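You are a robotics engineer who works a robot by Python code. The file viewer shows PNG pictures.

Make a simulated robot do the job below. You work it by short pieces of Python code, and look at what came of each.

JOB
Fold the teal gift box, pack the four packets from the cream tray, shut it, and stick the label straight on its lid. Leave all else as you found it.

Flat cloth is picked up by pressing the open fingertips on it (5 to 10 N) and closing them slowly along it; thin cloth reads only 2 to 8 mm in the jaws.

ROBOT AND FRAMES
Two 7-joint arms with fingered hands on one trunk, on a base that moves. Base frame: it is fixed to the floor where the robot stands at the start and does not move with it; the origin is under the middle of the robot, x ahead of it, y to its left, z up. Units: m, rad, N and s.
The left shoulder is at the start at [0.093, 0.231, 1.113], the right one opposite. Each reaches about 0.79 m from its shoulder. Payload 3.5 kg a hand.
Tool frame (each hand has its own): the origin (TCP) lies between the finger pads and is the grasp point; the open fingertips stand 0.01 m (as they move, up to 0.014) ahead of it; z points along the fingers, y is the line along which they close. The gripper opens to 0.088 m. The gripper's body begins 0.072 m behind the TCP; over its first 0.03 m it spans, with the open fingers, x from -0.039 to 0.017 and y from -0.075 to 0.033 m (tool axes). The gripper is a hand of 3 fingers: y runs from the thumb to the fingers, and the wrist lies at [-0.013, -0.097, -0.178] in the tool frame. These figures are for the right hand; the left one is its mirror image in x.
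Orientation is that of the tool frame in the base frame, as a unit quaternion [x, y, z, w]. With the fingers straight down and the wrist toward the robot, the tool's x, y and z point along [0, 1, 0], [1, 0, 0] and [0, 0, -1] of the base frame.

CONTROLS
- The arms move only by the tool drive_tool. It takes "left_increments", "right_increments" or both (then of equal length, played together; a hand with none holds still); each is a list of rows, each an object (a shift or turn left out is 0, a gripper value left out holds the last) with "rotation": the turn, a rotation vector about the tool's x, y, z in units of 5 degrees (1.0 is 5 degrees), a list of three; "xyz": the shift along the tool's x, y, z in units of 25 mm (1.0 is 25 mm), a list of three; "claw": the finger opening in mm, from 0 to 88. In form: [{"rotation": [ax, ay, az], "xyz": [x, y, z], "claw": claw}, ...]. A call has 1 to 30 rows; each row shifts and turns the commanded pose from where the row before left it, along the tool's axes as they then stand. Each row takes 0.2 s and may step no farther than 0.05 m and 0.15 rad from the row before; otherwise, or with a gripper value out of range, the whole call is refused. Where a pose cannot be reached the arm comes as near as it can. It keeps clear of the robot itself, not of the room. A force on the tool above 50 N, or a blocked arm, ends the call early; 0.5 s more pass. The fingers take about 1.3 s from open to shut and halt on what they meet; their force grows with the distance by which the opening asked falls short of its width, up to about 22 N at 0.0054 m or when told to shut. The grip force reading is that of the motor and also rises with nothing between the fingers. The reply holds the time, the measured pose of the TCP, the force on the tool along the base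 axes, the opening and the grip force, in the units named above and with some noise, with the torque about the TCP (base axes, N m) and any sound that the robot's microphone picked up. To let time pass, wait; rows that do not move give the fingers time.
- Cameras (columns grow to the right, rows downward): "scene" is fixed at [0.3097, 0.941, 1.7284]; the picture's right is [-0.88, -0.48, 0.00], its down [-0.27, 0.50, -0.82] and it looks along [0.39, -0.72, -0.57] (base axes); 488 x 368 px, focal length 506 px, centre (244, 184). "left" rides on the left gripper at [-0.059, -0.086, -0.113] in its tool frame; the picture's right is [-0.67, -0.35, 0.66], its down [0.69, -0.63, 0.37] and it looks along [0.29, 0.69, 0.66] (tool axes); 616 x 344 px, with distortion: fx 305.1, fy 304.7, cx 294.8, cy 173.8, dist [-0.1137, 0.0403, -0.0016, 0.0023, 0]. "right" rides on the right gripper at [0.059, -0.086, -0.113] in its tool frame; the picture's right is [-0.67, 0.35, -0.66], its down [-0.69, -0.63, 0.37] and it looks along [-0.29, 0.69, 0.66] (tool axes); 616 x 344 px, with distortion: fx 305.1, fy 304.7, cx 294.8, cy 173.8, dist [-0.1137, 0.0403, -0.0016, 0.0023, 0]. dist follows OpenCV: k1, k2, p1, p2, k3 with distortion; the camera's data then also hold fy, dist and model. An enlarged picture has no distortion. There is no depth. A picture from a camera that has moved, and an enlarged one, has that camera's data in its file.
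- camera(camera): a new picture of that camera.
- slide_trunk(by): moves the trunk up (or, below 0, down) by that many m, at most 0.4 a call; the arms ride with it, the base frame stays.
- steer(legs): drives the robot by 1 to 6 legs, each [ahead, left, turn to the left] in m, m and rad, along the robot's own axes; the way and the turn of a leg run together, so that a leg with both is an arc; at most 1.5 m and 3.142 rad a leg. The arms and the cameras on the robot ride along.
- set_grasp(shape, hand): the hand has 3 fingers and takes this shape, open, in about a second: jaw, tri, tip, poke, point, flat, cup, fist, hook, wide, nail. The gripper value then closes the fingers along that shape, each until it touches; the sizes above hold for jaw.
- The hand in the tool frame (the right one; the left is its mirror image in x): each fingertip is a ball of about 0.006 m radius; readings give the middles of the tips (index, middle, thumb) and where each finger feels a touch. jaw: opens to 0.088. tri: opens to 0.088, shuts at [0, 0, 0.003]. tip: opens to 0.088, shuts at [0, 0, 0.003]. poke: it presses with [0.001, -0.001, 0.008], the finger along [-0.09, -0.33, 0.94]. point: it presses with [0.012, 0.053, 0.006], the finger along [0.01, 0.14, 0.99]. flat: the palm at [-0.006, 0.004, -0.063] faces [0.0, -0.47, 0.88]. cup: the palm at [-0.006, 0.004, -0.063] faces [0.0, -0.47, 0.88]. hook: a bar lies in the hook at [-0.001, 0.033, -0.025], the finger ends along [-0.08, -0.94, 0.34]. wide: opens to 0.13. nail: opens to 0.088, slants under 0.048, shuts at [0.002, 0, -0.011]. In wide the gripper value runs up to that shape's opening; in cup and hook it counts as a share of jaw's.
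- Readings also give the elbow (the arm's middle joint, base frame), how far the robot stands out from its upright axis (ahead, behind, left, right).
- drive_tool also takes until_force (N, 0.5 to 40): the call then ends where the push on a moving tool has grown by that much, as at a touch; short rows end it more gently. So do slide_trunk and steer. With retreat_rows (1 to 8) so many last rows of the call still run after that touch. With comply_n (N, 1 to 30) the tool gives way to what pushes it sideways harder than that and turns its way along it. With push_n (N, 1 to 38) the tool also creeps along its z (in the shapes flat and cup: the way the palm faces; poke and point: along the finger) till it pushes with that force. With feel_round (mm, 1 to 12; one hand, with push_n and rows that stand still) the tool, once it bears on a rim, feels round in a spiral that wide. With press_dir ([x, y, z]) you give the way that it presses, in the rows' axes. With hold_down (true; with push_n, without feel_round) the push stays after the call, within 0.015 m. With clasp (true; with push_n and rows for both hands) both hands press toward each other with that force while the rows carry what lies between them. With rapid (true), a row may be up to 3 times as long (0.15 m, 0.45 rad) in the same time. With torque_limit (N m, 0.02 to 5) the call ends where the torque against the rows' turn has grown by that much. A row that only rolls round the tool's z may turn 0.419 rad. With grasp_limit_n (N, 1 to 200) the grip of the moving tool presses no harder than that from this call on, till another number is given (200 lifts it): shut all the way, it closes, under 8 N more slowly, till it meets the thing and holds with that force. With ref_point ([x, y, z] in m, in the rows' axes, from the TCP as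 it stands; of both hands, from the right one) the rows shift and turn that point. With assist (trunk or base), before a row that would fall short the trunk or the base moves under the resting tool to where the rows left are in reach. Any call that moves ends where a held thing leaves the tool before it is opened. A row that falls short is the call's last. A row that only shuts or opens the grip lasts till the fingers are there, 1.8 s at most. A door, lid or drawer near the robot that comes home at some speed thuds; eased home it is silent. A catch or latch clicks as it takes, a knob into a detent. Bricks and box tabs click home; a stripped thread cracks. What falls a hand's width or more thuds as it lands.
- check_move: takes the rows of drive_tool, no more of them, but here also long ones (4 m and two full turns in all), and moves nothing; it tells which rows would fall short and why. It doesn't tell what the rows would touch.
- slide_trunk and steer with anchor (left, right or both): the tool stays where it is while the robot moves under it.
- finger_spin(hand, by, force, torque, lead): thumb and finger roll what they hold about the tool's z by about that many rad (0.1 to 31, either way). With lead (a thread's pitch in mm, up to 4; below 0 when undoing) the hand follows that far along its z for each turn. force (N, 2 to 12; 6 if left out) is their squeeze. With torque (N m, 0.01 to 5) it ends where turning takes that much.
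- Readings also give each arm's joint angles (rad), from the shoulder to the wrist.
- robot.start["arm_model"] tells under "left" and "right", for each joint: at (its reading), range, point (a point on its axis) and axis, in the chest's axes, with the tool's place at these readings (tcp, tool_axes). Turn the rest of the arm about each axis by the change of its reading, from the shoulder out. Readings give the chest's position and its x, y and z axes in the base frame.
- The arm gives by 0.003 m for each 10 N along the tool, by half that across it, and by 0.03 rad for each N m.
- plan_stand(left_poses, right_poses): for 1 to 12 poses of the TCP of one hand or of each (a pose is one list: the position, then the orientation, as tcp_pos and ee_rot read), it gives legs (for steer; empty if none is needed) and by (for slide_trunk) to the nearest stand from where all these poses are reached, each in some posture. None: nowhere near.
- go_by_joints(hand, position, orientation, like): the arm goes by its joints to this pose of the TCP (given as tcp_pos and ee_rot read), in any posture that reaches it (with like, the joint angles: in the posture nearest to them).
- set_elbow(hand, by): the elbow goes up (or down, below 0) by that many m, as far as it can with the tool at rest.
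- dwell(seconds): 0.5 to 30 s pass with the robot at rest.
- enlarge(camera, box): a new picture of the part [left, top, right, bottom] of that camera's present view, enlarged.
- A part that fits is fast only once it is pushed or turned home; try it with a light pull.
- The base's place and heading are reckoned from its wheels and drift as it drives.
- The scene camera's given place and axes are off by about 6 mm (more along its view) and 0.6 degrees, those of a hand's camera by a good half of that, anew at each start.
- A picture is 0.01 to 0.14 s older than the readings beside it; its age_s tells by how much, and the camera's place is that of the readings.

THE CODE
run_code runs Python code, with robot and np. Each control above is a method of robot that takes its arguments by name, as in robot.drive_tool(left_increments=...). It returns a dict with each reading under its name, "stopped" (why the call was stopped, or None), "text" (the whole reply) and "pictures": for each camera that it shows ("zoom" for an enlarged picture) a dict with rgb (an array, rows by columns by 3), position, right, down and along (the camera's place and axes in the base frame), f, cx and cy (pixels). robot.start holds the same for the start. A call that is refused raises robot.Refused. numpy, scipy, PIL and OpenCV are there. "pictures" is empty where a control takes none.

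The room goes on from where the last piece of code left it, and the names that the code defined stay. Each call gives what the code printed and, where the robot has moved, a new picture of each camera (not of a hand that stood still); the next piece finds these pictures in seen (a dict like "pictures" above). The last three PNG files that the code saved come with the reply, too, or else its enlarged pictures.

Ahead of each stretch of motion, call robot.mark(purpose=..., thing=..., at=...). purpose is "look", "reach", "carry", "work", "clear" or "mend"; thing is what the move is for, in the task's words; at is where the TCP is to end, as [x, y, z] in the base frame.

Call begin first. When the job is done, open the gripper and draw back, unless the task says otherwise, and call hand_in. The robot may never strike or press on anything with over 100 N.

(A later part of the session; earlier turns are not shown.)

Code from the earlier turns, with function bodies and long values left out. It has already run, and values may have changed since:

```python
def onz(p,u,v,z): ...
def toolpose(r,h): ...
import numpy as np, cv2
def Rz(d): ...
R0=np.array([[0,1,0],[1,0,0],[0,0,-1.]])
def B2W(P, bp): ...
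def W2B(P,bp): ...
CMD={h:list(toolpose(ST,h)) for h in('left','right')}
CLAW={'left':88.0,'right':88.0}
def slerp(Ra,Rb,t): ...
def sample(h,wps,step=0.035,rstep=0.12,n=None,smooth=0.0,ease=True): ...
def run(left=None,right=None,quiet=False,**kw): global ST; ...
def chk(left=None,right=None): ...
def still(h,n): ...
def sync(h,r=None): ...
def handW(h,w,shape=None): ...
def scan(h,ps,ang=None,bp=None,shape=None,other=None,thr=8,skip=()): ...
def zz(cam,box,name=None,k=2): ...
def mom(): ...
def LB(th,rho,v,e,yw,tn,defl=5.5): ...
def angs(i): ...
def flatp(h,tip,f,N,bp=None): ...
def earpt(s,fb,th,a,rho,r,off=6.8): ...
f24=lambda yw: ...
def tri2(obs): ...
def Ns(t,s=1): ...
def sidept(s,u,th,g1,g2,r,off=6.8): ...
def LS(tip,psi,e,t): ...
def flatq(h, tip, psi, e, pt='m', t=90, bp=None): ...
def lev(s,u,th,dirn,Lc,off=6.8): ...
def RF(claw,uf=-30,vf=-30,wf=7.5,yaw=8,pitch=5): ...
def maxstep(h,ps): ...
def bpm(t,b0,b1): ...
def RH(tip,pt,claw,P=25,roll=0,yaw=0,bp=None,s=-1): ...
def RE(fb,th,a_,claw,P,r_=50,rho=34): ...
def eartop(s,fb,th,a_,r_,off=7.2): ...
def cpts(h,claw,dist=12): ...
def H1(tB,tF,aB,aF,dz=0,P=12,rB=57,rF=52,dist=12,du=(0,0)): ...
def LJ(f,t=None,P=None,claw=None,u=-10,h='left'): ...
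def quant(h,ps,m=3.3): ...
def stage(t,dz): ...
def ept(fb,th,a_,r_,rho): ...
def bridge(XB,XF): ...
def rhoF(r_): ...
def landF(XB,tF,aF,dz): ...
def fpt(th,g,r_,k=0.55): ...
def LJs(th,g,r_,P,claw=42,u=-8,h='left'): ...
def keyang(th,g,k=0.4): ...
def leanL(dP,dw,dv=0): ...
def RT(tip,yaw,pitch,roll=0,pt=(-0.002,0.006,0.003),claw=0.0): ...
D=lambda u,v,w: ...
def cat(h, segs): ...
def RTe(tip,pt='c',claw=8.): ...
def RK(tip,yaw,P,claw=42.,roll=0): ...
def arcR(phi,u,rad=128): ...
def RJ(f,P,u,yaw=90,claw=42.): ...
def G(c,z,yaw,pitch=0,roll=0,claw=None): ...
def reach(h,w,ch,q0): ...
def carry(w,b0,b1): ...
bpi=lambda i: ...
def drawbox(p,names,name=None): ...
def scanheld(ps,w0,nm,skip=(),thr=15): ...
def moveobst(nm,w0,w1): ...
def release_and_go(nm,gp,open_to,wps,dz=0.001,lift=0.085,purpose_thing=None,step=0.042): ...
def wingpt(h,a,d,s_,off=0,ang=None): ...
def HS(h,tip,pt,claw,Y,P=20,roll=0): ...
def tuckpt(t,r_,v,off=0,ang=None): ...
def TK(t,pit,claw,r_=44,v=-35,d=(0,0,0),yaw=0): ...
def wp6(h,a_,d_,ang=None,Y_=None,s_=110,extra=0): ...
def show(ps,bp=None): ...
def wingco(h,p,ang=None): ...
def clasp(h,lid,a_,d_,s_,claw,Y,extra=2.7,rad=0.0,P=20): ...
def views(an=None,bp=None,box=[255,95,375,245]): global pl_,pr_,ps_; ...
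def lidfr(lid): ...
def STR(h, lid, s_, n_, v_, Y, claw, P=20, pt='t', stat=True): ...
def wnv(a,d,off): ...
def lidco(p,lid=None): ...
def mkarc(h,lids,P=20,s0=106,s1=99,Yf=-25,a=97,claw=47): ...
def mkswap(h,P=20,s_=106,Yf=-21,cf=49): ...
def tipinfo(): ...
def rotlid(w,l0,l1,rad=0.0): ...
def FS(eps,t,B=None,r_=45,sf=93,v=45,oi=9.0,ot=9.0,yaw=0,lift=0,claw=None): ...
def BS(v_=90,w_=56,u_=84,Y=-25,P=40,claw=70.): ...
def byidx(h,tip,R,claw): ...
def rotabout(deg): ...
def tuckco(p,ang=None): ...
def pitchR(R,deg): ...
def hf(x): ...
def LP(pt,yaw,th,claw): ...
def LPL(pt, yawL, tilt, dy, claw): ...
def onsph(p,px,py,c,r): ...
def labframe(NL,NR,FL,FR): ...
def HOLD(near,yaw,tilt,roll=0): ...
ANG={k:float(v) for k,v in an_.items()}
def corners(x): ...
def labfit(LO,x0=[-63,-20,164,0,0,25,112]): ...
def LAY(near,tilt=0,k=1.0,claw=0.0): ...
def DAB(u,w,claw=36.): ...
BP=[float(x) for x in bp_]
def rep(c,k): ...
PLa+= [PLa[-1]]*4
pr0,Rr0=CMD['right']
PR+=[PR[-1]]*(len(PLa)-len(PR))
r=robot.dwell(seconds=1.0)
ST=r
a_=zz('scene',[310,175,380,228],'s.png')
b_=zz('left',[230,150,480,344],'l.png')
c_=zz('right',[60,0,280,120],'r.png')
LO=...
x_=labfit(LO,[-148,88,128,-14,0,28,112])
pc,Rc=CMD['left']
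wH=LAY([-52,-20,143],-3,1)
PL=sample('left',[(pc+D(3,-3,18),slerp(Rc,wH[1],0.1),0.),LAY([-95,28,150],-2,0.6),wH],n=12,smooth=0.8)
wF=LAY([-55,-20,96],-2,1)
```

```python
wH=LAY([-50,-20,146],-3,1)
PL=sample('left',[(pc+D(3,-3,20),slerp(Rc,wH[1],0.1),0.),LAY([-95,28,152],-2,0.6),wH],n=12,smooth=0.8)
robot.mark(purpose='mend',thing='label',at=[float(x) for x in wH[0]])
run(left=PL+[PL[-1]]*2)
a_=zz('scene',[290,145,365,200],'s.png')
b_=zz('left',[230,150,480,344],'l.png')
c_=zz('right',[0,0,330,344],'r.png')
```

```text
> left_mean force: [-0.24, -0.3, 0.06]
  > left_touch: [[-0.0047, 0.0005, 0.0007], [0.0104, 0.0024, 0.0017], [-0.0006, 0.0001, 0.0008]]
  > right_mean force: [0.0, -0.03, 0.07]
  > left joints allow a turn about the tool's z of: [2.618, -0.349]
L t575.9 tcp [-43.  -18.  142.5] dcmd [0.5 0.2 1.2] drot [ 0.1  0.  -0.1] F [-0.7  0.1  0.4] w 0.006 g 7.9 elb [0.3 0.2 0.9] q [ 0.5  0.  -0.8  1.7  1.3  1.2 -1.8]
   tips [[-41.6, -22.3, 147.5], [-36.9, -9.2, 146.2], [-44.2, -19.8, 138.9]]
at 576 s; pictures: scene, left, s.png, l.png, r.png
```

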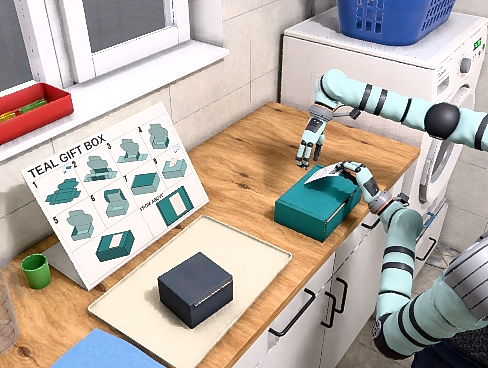

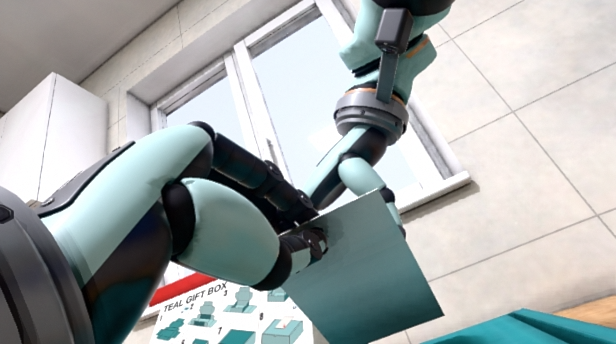

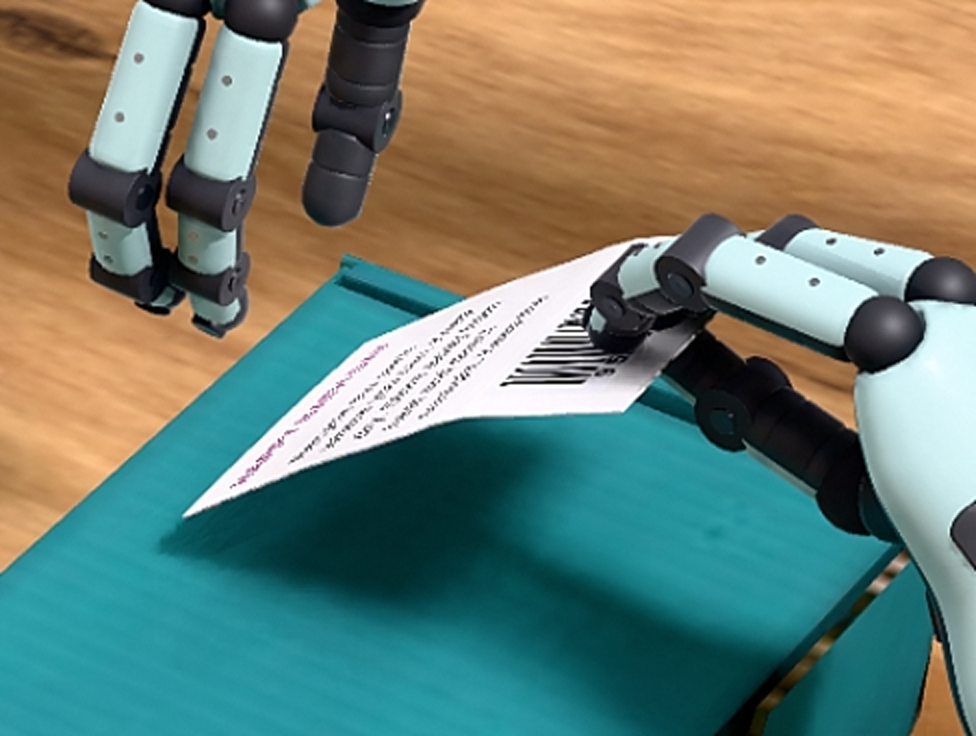

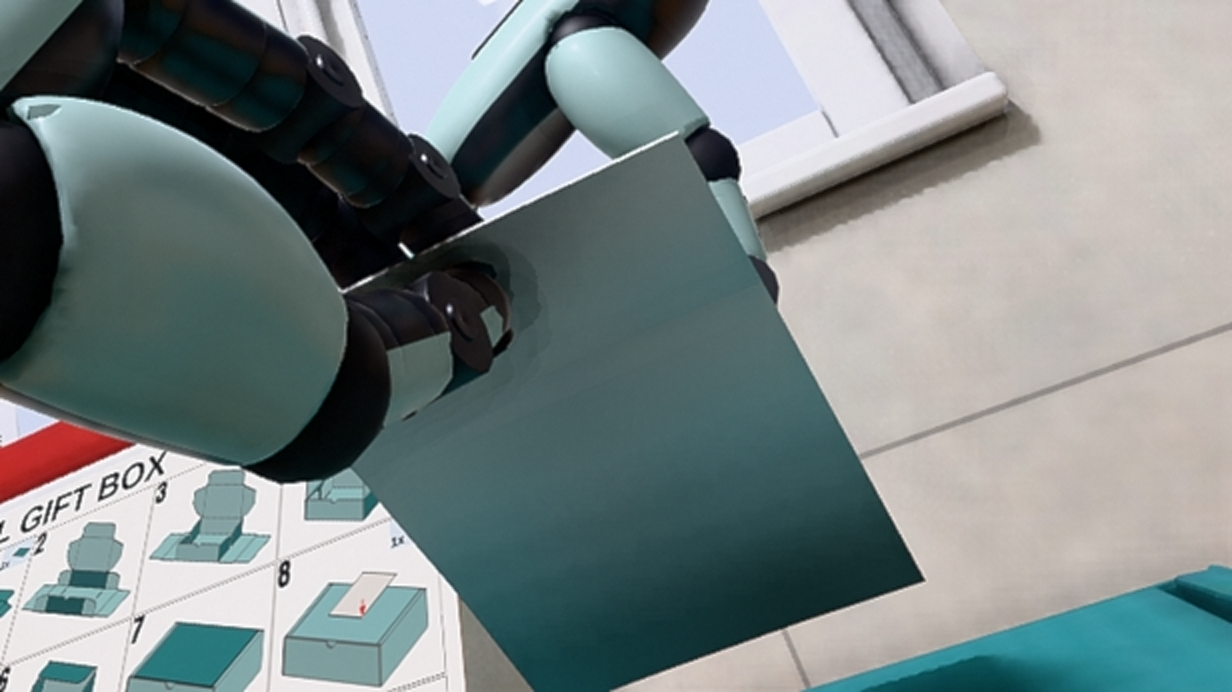

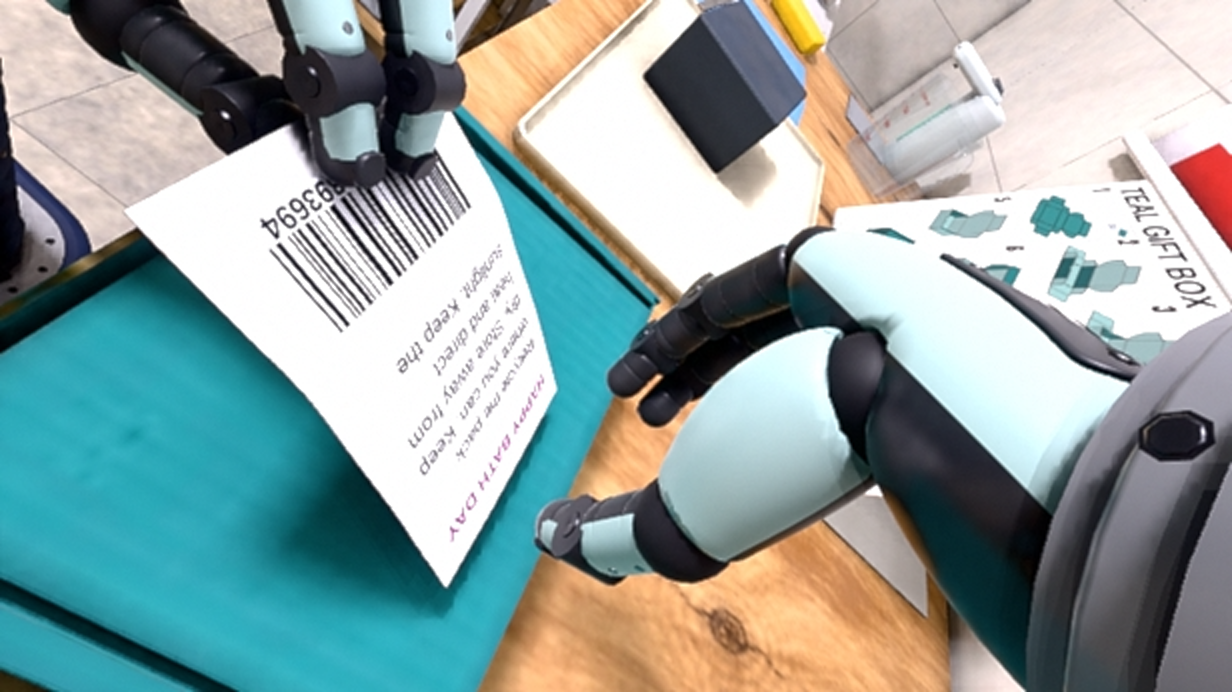

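```python
LO=[(a_,'FL',183,517),(a_,'FR',364,342),(a_,'NL',624,411),(b_,'FR',926,580),(b_,'NR',679,133),(c_,'FR',446,587),(c_,'FL',557,388),(c_,'NR',124,210)]
x_=labfit(LO,[-50,-20,146,0,0,33,112])
print({k:v.round(1).tolist() for k,v in corners(x_).items()})
for n,o in (('FL',[(a_,183,517),(c_,557,388)]),('FR',[(a_,364,342),(c_,446,587),(b_,926,580)]),('NR',[(c_,124,210),(b_,679,133)])):
    X,r=tri2(o);print(n,W2B(X,BP),r)
pm,Rm=toolpose(ST,'left');pc,Rc=CMD['left'];N0=B2W(x_[:3],BP)
hz=x_[6]*np.cos(np.radians(x_[5]));dz=x_[6]*np.sin(np.radians(x_[5]));print(hz,dz)
```

```text
[-50.  -21.7 146.4  -0.1  -1.6  34.1 114. ] [-1.  -0.3 -0.5 -0.1 -0.3  0.   0.1 -0.4  0.7 -0.2 -0.5 -0.8 -0.9  0.1 -0.1 -0.3]
{'NL': [-49.9, 16.4, 145.4], 'NR': [-50.1, -59.8, 147.5], 'FL': [44.5, 14.4, 81.5], 'FR': [44.3, -61.8, 83.6]}
FL [44.2 14.5 81.9] [-0.8 -0.5 -0.9 -0.3]
FR [ 44.5 -62.1  83.4] [-0.6 -0.1 -0.5 -0.5  0.4 -0.3]
NR [-50.1 -59.5 147.3] [ 0.2 -0.4  0.4  0. ]
94.40455503669202 63.89201930871262
at 576 s; pictures: none, as the robot has not moved
```

```python
WP=[([-47.5,-21.2,143],-1,0.4),([-43.8,-20.5,137],-2.5,0.8),([-41.5,-20.1,130],-3.5,1),([-43.6,-20.1,123],-3,1),([-47.5,-20.1,115],-2,1),([-51,-20.1,107],-0.5,1),([-53.3,-20.1,101],1,1),([-54,-20.1,98],2,1)]
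PL=[LAY(*w) for w in WP]
scan('left',PL[-1:],dict(ANG,lid=90),BP,thr=15)
RP=Rz(BP[2]+86)@R0
pr0,Rr0=CMD['right'];print(W2B(pr0,BP))
def DAB(u,w,claw=36.): return (B2W([u,-19.5,w],BP),RP,claw)
PR=still('right',4)+[DAB(46,122),DAB(43,110),DAB(40,98),DAB(39,90)]
scan('right',[DAB(39,76)],dict(ANG,lid=90),BP,other=handW('left',PL[-1]),thr=40)
chk(left=PL,right=PR)
robot.mark(purpose='carry',thing='label',at=[float(x) for x in PL[-1][0]])
run(left=PL,right=PR)
a_=zz('scene',[285,140,365,215],'s.png')
c_=zz('right',[0,0,330,344],'r.png')
```

```text
left near: thumb-F 6@0, thumb-lid 11@0, thumb-tuck 11@0
[ 49.3 -20.7 127.5]
right near: middle-lid -2@0, index-lid -1@0, thumb-lid -0@0, middle-B 13@0, thumb-B 26@0, index-B 27@0
8 rows; every row is in reach
left fingertips at the last pose, as now bent (base frame): [[0.594, -0.135, 0.978], [0.6, -0.122, 0.978], [0.591, -0.132, 0.97]]
right fingertips at the last pose, as now bent (base frame): [[0.677, -0.121, 0.968], [0.691, -0.124, 0.968], [0.672, -0.17, 0.968]]
  > left_touch: [[-0.0045, -0.0007, 0.001], [0.01, 0.0027, 0.0016], [-0.0007, 0.0004, 0.0015]]
  > left joints allow a turn about the tool's z of: [2.269, -0.349]
  > right joints allow a turn about the tool's z of: [2.967, -0.175]
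L t577.8 tcp [-47.  -16.3  94.1] dcmd [0.6 0.2 1.3] drot [-0.3 -0.3  0.2] F [ 0.8  0.1 -0.2] w 0.006 g 7.7 elb [0.3 0.2 0.9] q [ 0.5  0.  -0.9  1.6  1.2  1.3 -1.7]
   tips [[-45.4, -20.7, 99.0], [-40.8, -7.5, 97.8], [-48.2, -18.0, 90.5]]
R t577.8 tcp [ 39.  -18.3  89.7] dcmd [ 0.   1.2 -0.3] drot [0.  0.1 0.6] F [ 0.7  0.2 -0.1] w 0.0365 g 0.0 elb [ 0.4 -0.3  1.1] q [ 1.4  0.4 -0.7  0.8  2.1 -1.8 -0.6]
   tips [[35.0, 5.6, 86.8], [49.6, 5.5, 86.6], [37.3, -43.4, 86.8]]
at 578 s; pictures: scene, right, left, s.png, r.png
```

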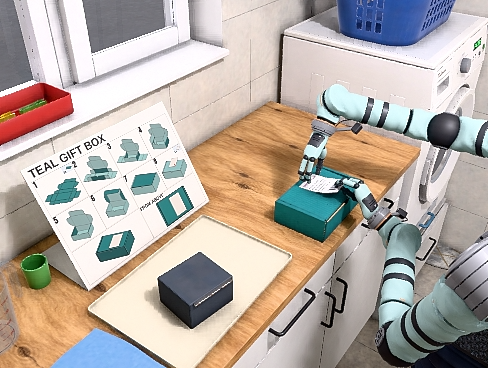

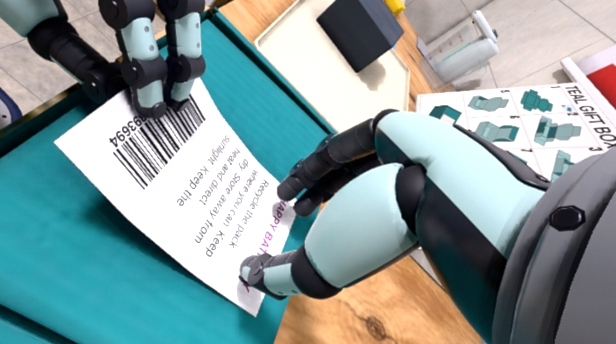

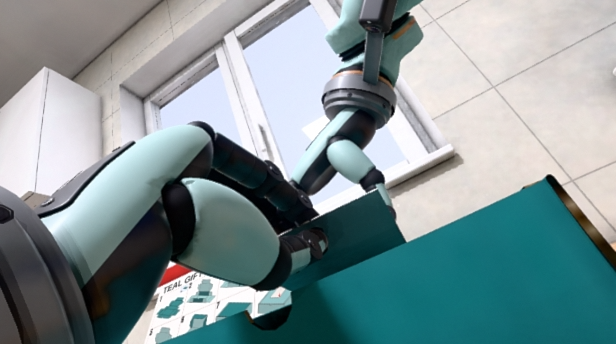

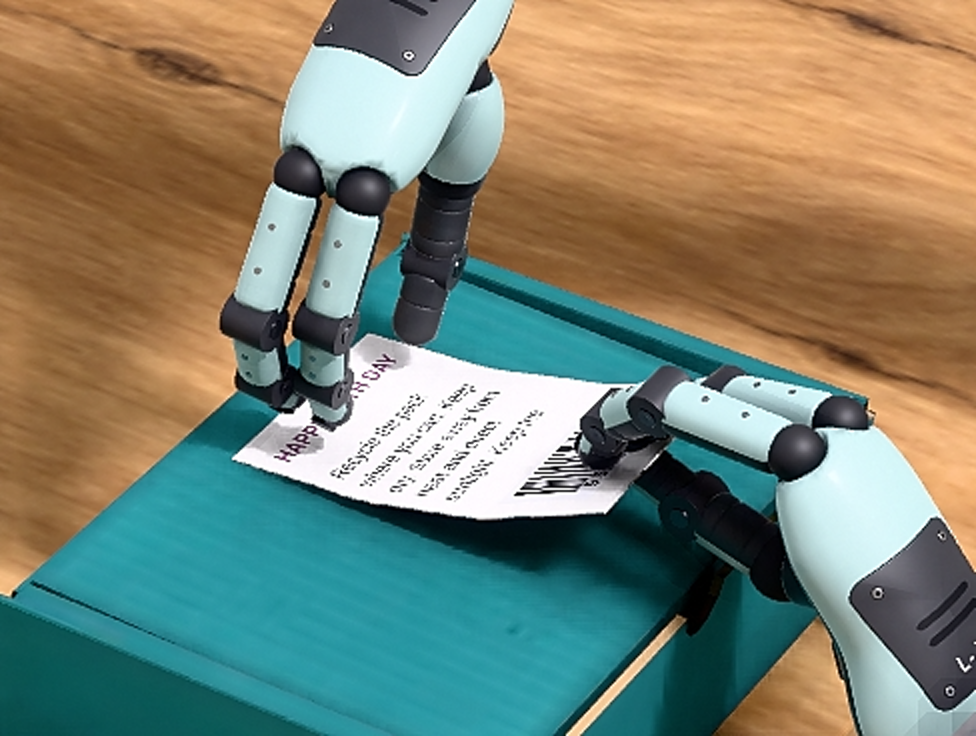

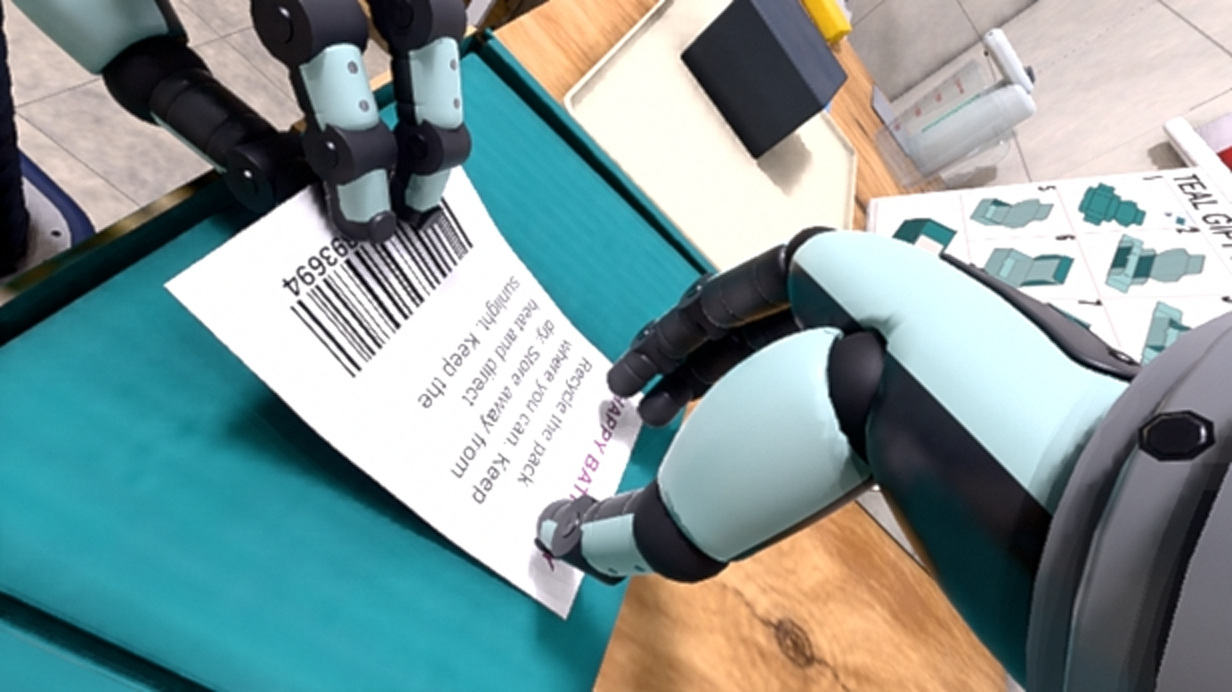

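```python
zt=BP[3]+0.070
A,B_=[W2B(onz(a_,u,v,zt),BP) for u,v in [(366,334),(232,458)]];print(A,B_,np.degrees(np.arctan2(-(B_[0]-A[0]),B_[1]-A[1])).round(1))
X,r=tri2([(a_,366,334),(c_,566,618)]);print('FR',W2B(X,BP),r)
LO=[(a_,'FL',232,458),(a_,'FR',366,334),(a_,'NL',607,513),(c_,'FR',566,618),(c_,'NR',164,286)]
xx=labfit(LO,[-54,-20,98,0,0,14,113]);print({k:v.round(1).tolist() for k,v in corners(xx).items()})
```

```text
[ 56.4 -56.3  70. ] [55.8 18.7 70. ] 0.4
FR [ 57.8 -57.8  69.4] [-0.6 -0.6 -0.8 -0.3]
[-53.7 -20.8  97.3   0.7  -0.3  14.1 114.1] [-0.5  0.2 -0.3 -0.8 -0.  -0.1 -0.8 -0.5 -0.2  0.2]
{'NL': [-54.2, 17.3, 97.1], 'NR': [-53.2, -59.0, 97.6], 'FL': [56.5, 18.6, 69.4], 'FR': [57.4, -57.7, 69.8]}
at 578 s; pictures: none, as the robot has not moved
```

```python
PR=[DAB(39,w) for w in (85,81,78,75,72.5,70.5)];PR+=[PR[-1]]*14
p,R=CMD['left'];yv=R[:,1]
def Lop(c,up_): return (p+yv*up_/1000+D(up_/8,0,0),R,float(c))
PL=[Lop(0,0)]*9+[Lop(6,1.5),Lop(6,2.5),Lop(6,3),Lop(11,5),Lop(16,7.5)]+[Lop(16,7.5)]*6
robot.mark(purpose='work',thing='label',at=[float(x) for x in PR[-1][0]])
run(left=PL,right=PR)
a_=zz('scene',[285,140,365,215],'s.png')
c_=zz('right',[0,0,330,344],'r.png')
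b_=zz('left',[230,150,480,344],'l.png')
```

```text
> left_mean force: [0.29, 0.19, -0.08]
  > left_touch: [-, -, [-0.0007, -0.0042, 0.0025]]
  > right_mean force: [-0.75, -0.49, 17.59]
  > right_touch: [[0.0075, 0.0245, 0.0102], [-0.0105, 0.0214, 0.0093], [0.0027, -0.0273, 0.0088]]
  > left joints allow a turn about the tool's z of: [2.269, -0.349]
  > right joints allow a turn about the tool's z of: [2.967, -0.175]
L t583.0 tcp [-44.7 -15.6 101.3] dcmd [ 0.  -0.4  1.4] drot [-0.3 -0.4  0.2] F [ 0.2 -0.4  0.4] w 0.0138 g 0.1 elb [0.3 0.2 0.9] q [ 0.5  0.  -0.9  1.6  1.2  1.2 -1.7]
   tips [[-41.4, -18.8, 111.2], [-36.8, -5.0, 109.9], [-46.1, -18.3, 92.9]]
R t583.0 tcp [ 37.6 -20.7  79.3] dcmd [-1.4 -1.2  8.8] drot [ 0.3 -0.4  0.7] F [-1.4 -1.  16. ] w 0.0373 g 0.1 elb [ 0.4 -0.3  1.1] q [ 1.4  0.4 -0.7  0.8  2.1 -1.7 -0.6]
   tips [[33.8, 2.1, 76.4], [48.1, 3.2, 76.5], [36.9, -45.5, 77.4]]
at 583 s; pictures: scene, right, left, s.png, r.png, l.png
```

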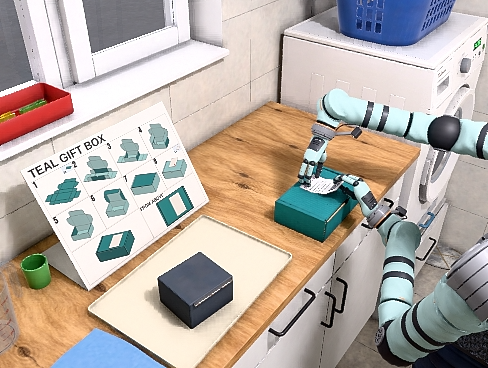

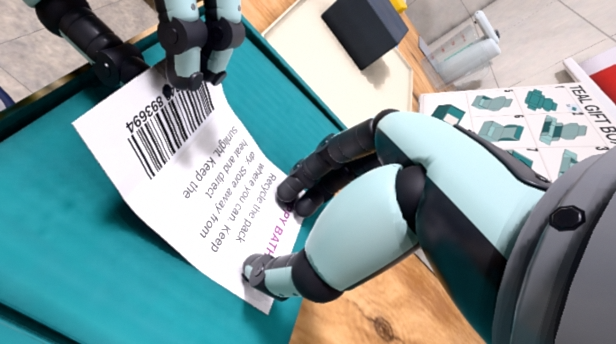

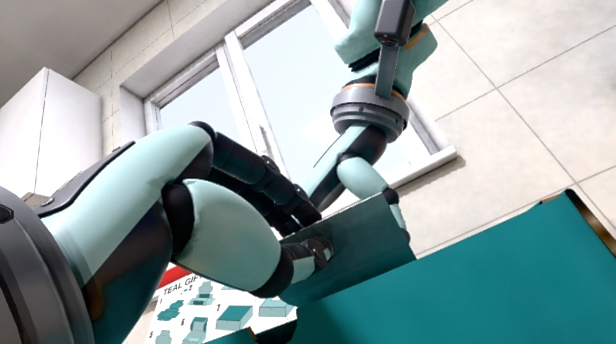

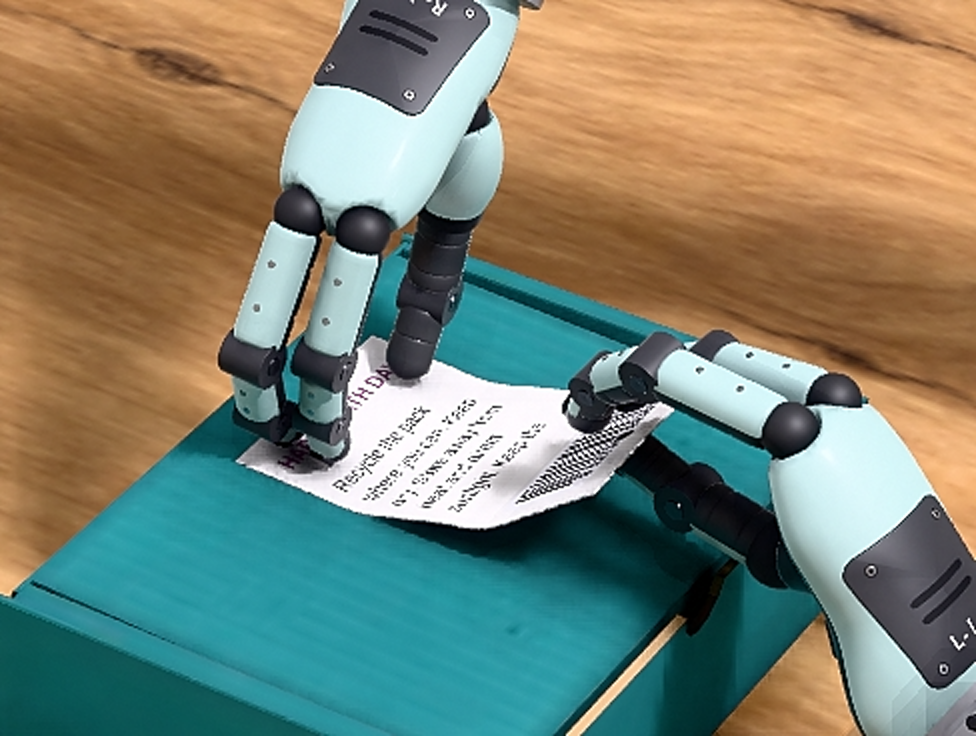

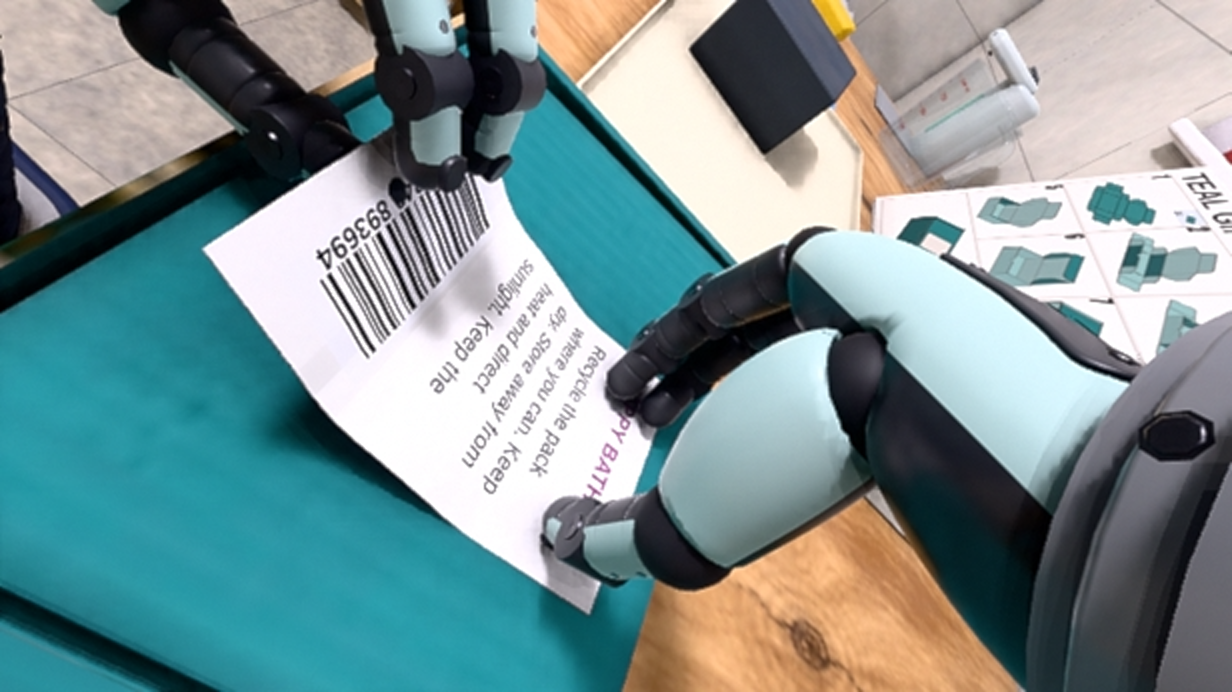

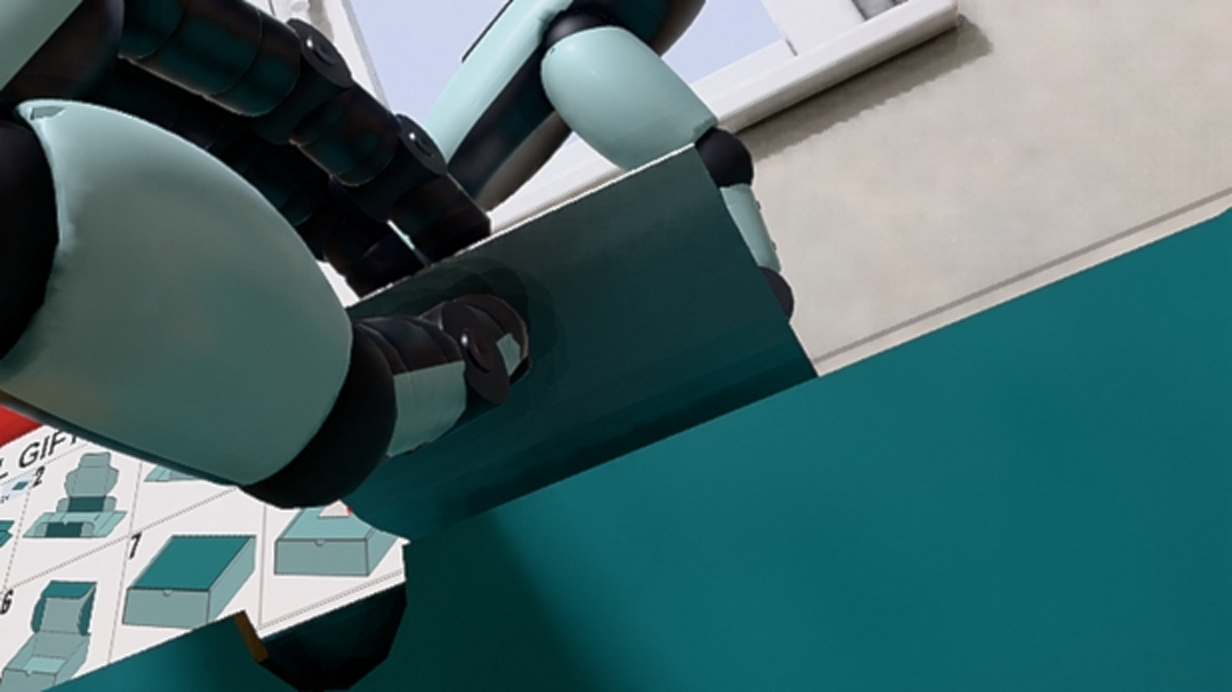

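```python
p,R=CMD['left']
PL=[(p+D(-d,0,0),R,16.) for d in (2,4.5,7,10,13,16,19,22)]
robot.mark(purpose='clear',thing='label',at=[float(x) for x in PL[-1][0]])
run(left=PL,until_force=3.5)
a_=zz('scene',[285,140,365,215],'s.png')
c_=zz('right',[0,0,330,344],'r.png')
b_=zz('left',[230,150,480,344],'l.png')
```

```text
STOPPED: stopped in row 4 (left hand): the force on the tool changed by as much as was asked; the commanded pose now lies on the row's line, as far along as the tool got
  > left_touch: [-, -, [-0.0018, -0.0026, 0.0016]]
  > right_touch: [-, [-0.012, 0.0245, 0.0113], -]
  > left joints allow a turn about the tool's z of: [2.269, -0.349]
  > stopped in row 4 (left hand): the force on the tool changed by as much as was asked; the commanded pose now lies on the row's line, as far along as the tool got
L t584.4 tcp [-46.6 -15.4 100.3] dcmd [20.1 -0.3  0.4] drot [-0.2 -0.3  0.3] F [ 1.5  1.2 -0.5] w 0.0163 g 0.0 elb [0.3 0.2 0.9] q [ 0.5  0.  -0.9  1.7  1.2  1.2 -1.7]
   tips [[-43.3, -18.6, 110.2], [-38.7, -4.9, 108.8], [-48.7, -18.4, 91.4]]
at 584 s; pictures: scene, s.png, r.png, l.png
```

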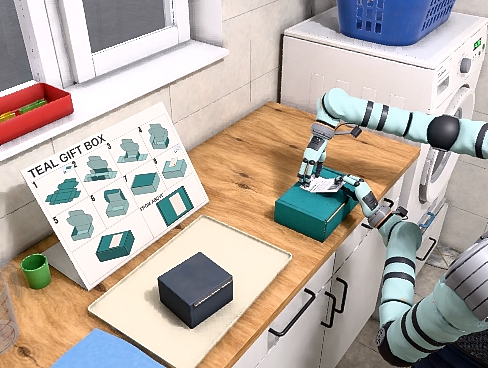

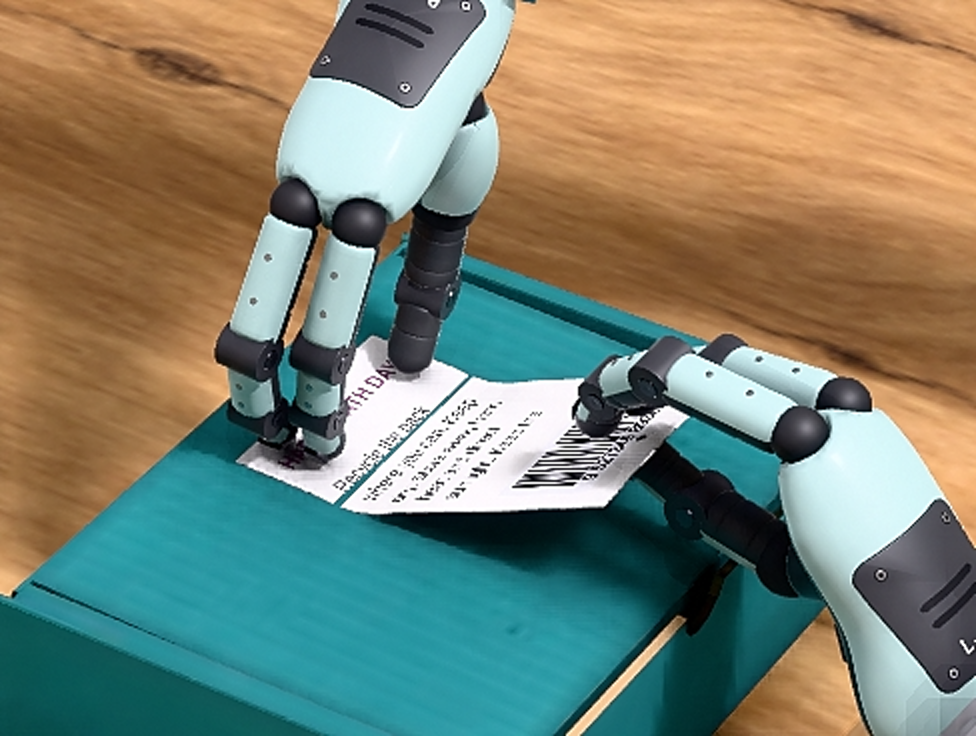

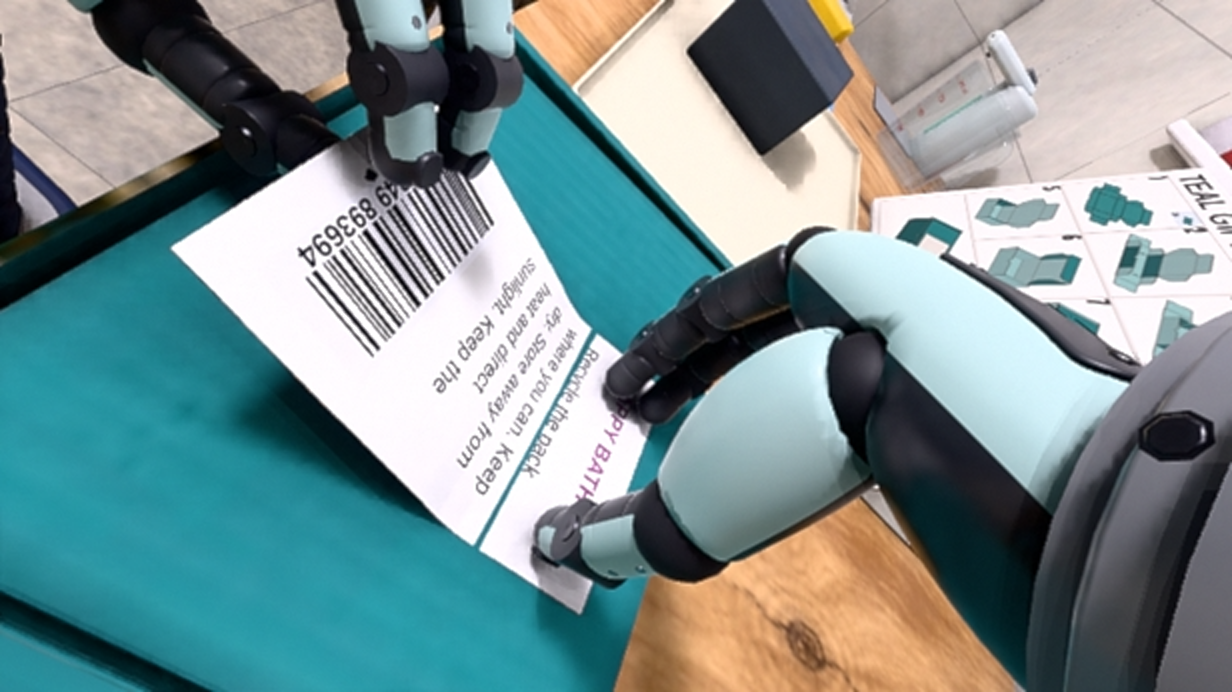

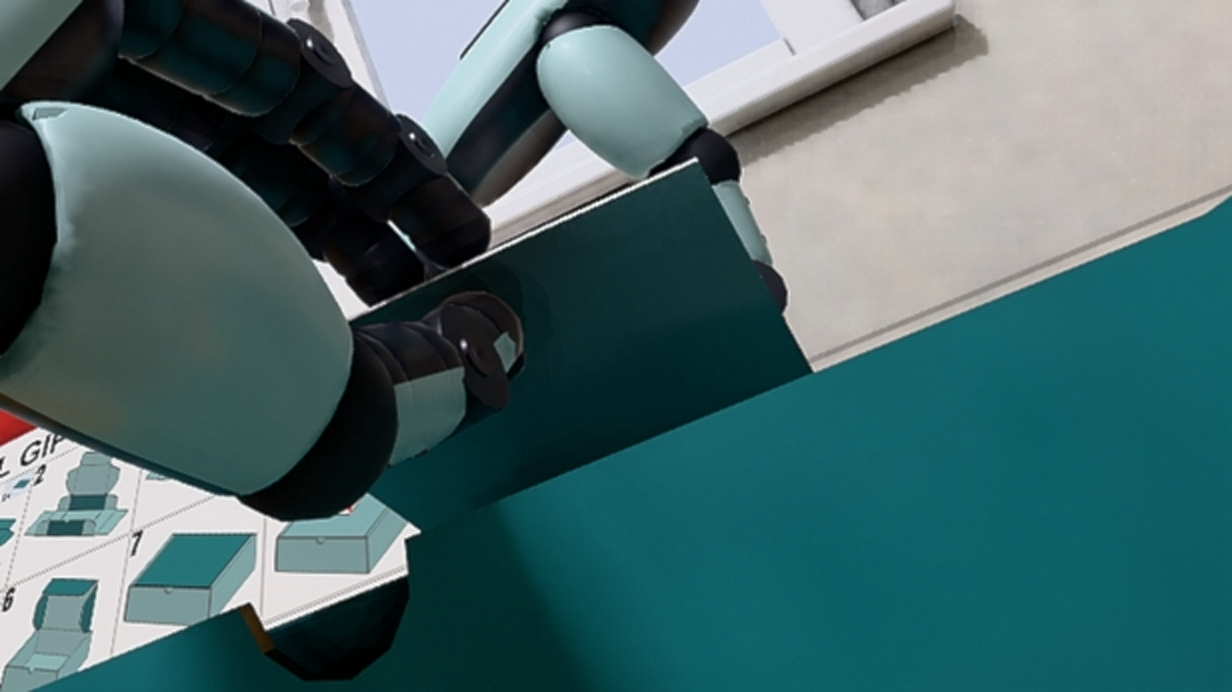

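```python
sync('left');sync('right');CLAW['left']=16.
robot.mark(purpose='work',thing='label',at=[float(x) for x in CMD['right'][0]])
run(right=still('right',7),push_n=20,hold_down=True)
print(ST['text'][-600:])
```

```text
> left_mean force: [0.59, 0.16, -0.06]
  > right_mean force: [-0.07, -0.57, 17.24]
  > right_still pressing with: 20
  > right_touch: [-, [-0.0107, 0.0196, 0.0089], [0.0027, -0.0248, 0.0088]]
  > right joints allow a turn about the tool's z of: [2.967, -0.175]
R t586.3 tcp [ 37.7 -23.   78.5] dcmd [-1.8 -3.5 -2.9] drot [-0.6  0.1 -0.2] F [-1.2 -3.3 20.1] w 0.0343 g 3.4 elb [ 0.4 -0.3  1.1] q [ 1.4  0.4 -0.7  0.8  2.1 -1.7 -0.6]
   tips [[32.6, -4.9, 76.8], [49.5, -2.1, 76.6], [36.2, -44.3, 77.1]]
rtips: [[0.0062, 0.0178, 0.0016], [-0.0105, 0.0216, 0.0019], [0.0003, -0.0214, 0.0014]]
right_touch: [-, [-0.0107, 0.0196, 0.0089], [0.0027, -0.0248, 0.0088]]
right_joint angles: [1.424, 0.358, -0.717, 0.756, 2.119, -1.733, -0.599]
right_elbow: [0.3865, -0.2855, 1.1094]
right joints allow a turn about the tool's z of: [2.967, -0.175]
trunk travel left (down, up): [-0.236, 0.218]
robot x, y, heading: [0.1049, 0.0546, -0.298]
stands out: [0.682, 0.262, 0.303, 0.32]
chest position: [0.1148, 0.047, 1.1606]
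chest axes: [[0.9482, -0.2909, -0.1273], [0.2935, 0.956, 0.0012], [0.1213, -0.0385, 0.9919]]
at 586 s; pictures: scene
```

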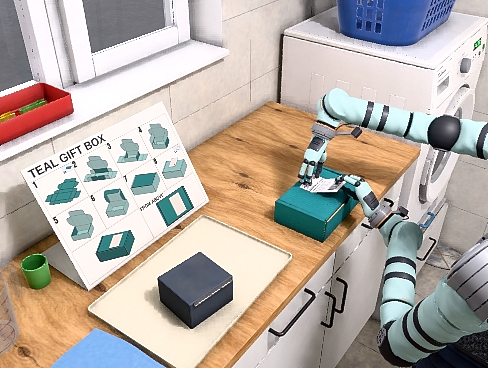

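```python
p,R=CMD['left']
PL=[(p+D(-d,0,0),R,16.) for d in (3,7,11,15,19,23,27)]
robot.mark(purpose='clear',thing='label',at=[float(x) for x in PL[-1][0]])
run(left=PL,until_force=12)
print(ST['right_wrist_force'],ST.get('right_still pressing with'))
a_=zz('scene',[285,140,365,215],'s.png')
c_=zz('right',[0,0,330,344],'r.png')
```

```text
> right_still pressing with: 20
  > right_touch: [[0.0081, 0.0225, 0.0102], [-0.0109, 0.0202, 0.0092], [0.0024, -0.0264, 0.0095]]
  > left joints allow a turn about the tool's z of: [2.269, -0.349]
L t588.1 tcp [-74.4 -14.4 100.5] dcmd [-0.8  1.   0.2] drot [-0.  -0.1 -0.1] F [-0.2  0.4  0.2] w 0.0175 g 0.0 elb [0.3 0.2 0.9] q [ 0.4  0.  -0.9  1.7  1.1  1.3 -1.8]
   tips [[-68.7, -17.3, 114.1], [-66.1, -4.4, 110.9], [-76.0, -17.5, 85.8]]
[-0.9, -1.6, 18.6] 20
at 588 s; pictures: scene, left, s.png, r.png
```

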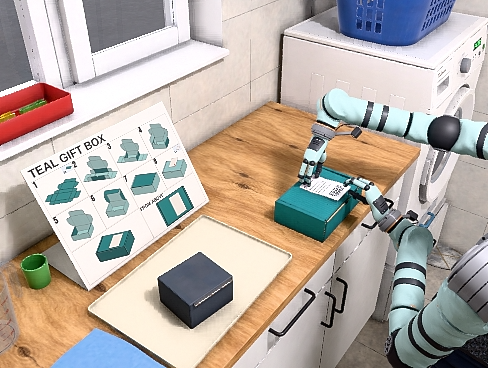

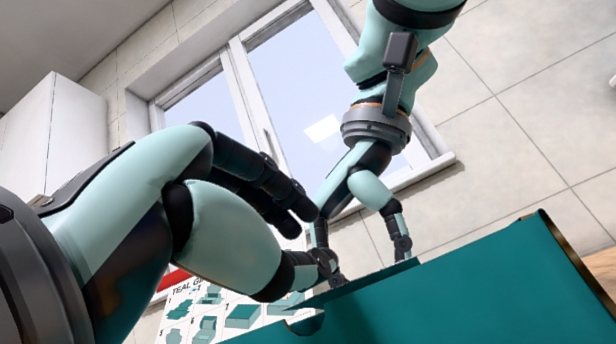

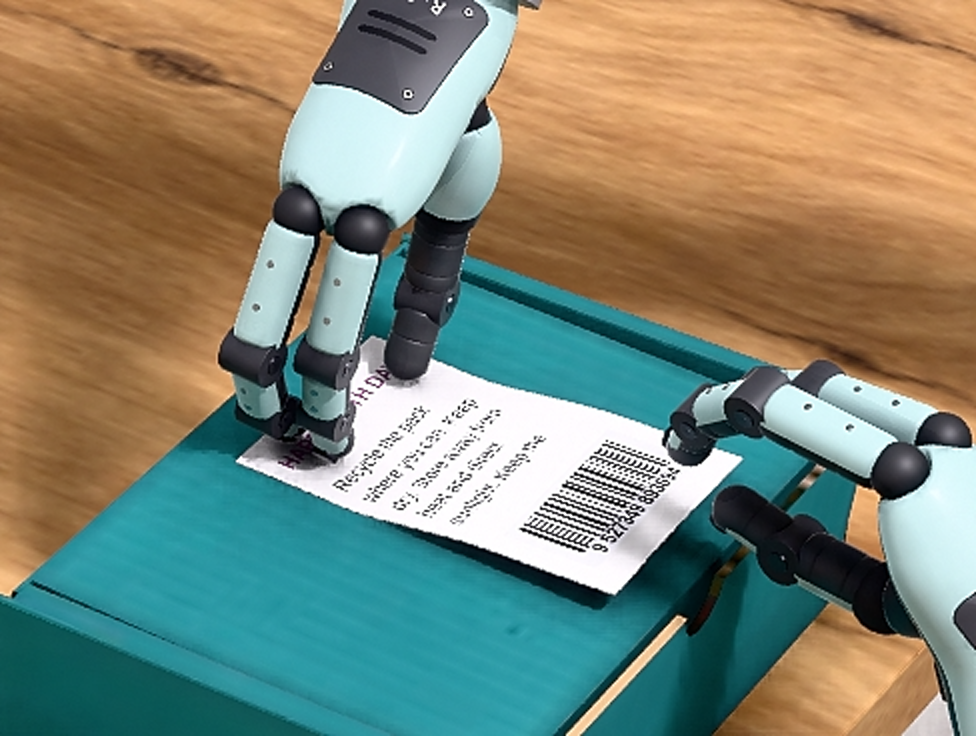

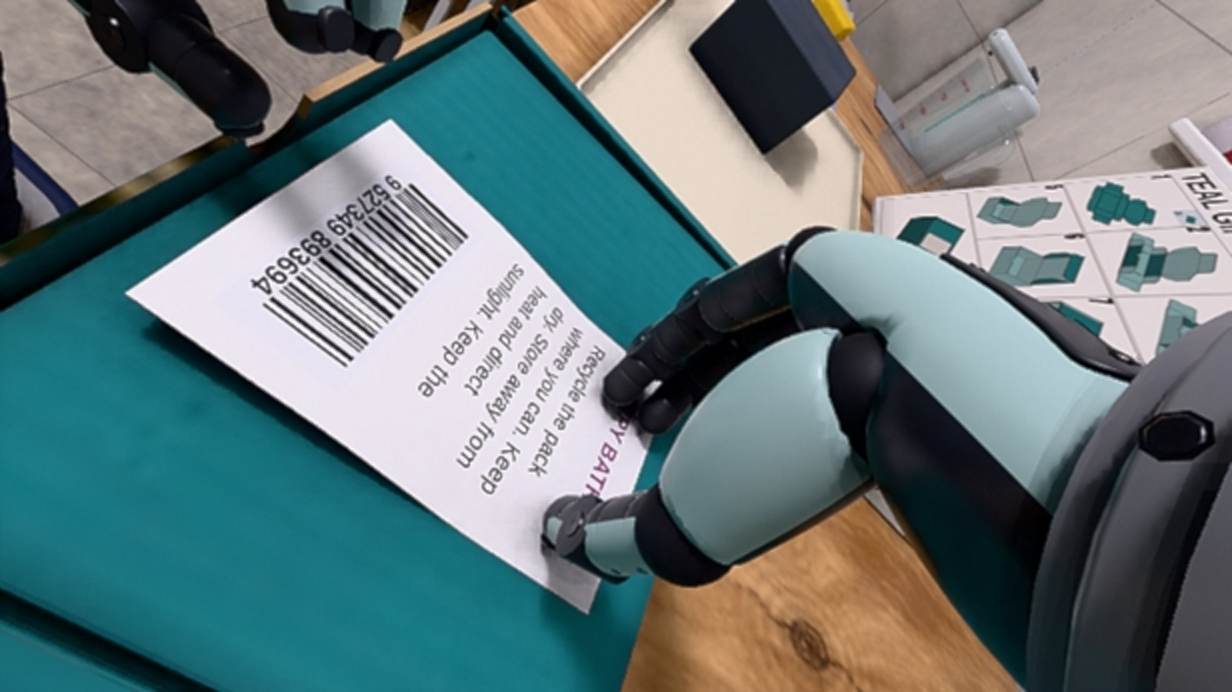

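```python
p,R=CMD['left']
wOut=(B2W([-125,235,195],BP),Rz(8)@pitchR(R,-15),40.)
PL=quant('left',sample('left',[(p+D(-22,8,12),R,20.),(B2W([-120,80,160],BP),slerp(R,wOut[1],0.4),30.),wOut],n=12,smooth=0.8))
sync('right');pr0,Rr0=CMD['right']
PR=[(pr0+D(du,0,dw),Rr0,36.) for du,dw in ((0,5),(0,12),(0,19),(-6,24),(-16,26),(-27,26),(-35,24),(-38,23))];PR+=[PR[-1]]*4
scan('left',PL,dict(ANG,lid=90),BP,thr=25)
chk(left=PL,right=PR)
robot.mark(purpose='clear',thing='label',at=[float(x) for x in wOut[0]])
run(left=PL,right=PR)
a_=zz('scene',[285,140,365,215],'s.png')
```

```text
left near: thumb-F 21@0
12 rows; left hand would fall short: row 9, 10, 11, 12 (row 9: joint 4 at its end (1 is at the shoulder); short by 0.015 m and 0.017 rad; the last pose is in reach with the trunk moved by 0.1 m; with assist the robot looks for a place from which the rows are in reach)
left fingertips at the last pose, as now bent (base frame): [[0.557, 0.127, 1.088], [0.559, 0.14, 1.084], [0.542, 0.127, 1.063]]
right fingertips at the last pose, as now bent (base frame): [[0.638, -0.118, 0.971], [0.653, -0.121, 0.971], [0.635, -0.163, 0.971]]
STOPPED: stopped in row 4 (right hand): the held thing left the tool; the commanded pose is now the measured one
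  > left joints allow a turn about the tool's z of: [2.269, -0.349]
  > right joints allow a turn about the tool's z of: [2.967, -0.175]
  > stopped in row 4 (right hand): the held thing left the tool; the commanded pose is now the measured one
L t589.2 tcp [-99.9  13.2 123.2] dcmd [  25.1 -221.8  -71.8] drot [ -0.6 -12.9  -7.4] F [-0.4  0.5  1.1] w 0.0273 g 0.0 elb [0.3 0.2 0.9] q [ 0.3  0.1 -0.9  1.9  1.2  1.2 -2. ]
   tips [[-92.3, 11.0, 141.9], [-90.0, 24.6, 137.7], [-103.9, 8.7, 104.2]]
R t589.2 tcp [ 39.4 -19.5  84. ] dcmd [ 39.9   0.5 -17.7] drot [-0.1  0.1 -0.1] F [0.2 0.7 0.1] w 0.0355 g 0.0 elb [ 0.4 -0.3  1.1] q [ 1.4  0.4 -0.7  0.8  2.1 -1.7 -0.6]
   tips [[36.1, 4.2, 81.1], [50.4, 3.9, 80.8], [37.3, -42.9, 82.0]]
at 589 s; pictures: scene, right, left, s.png
```

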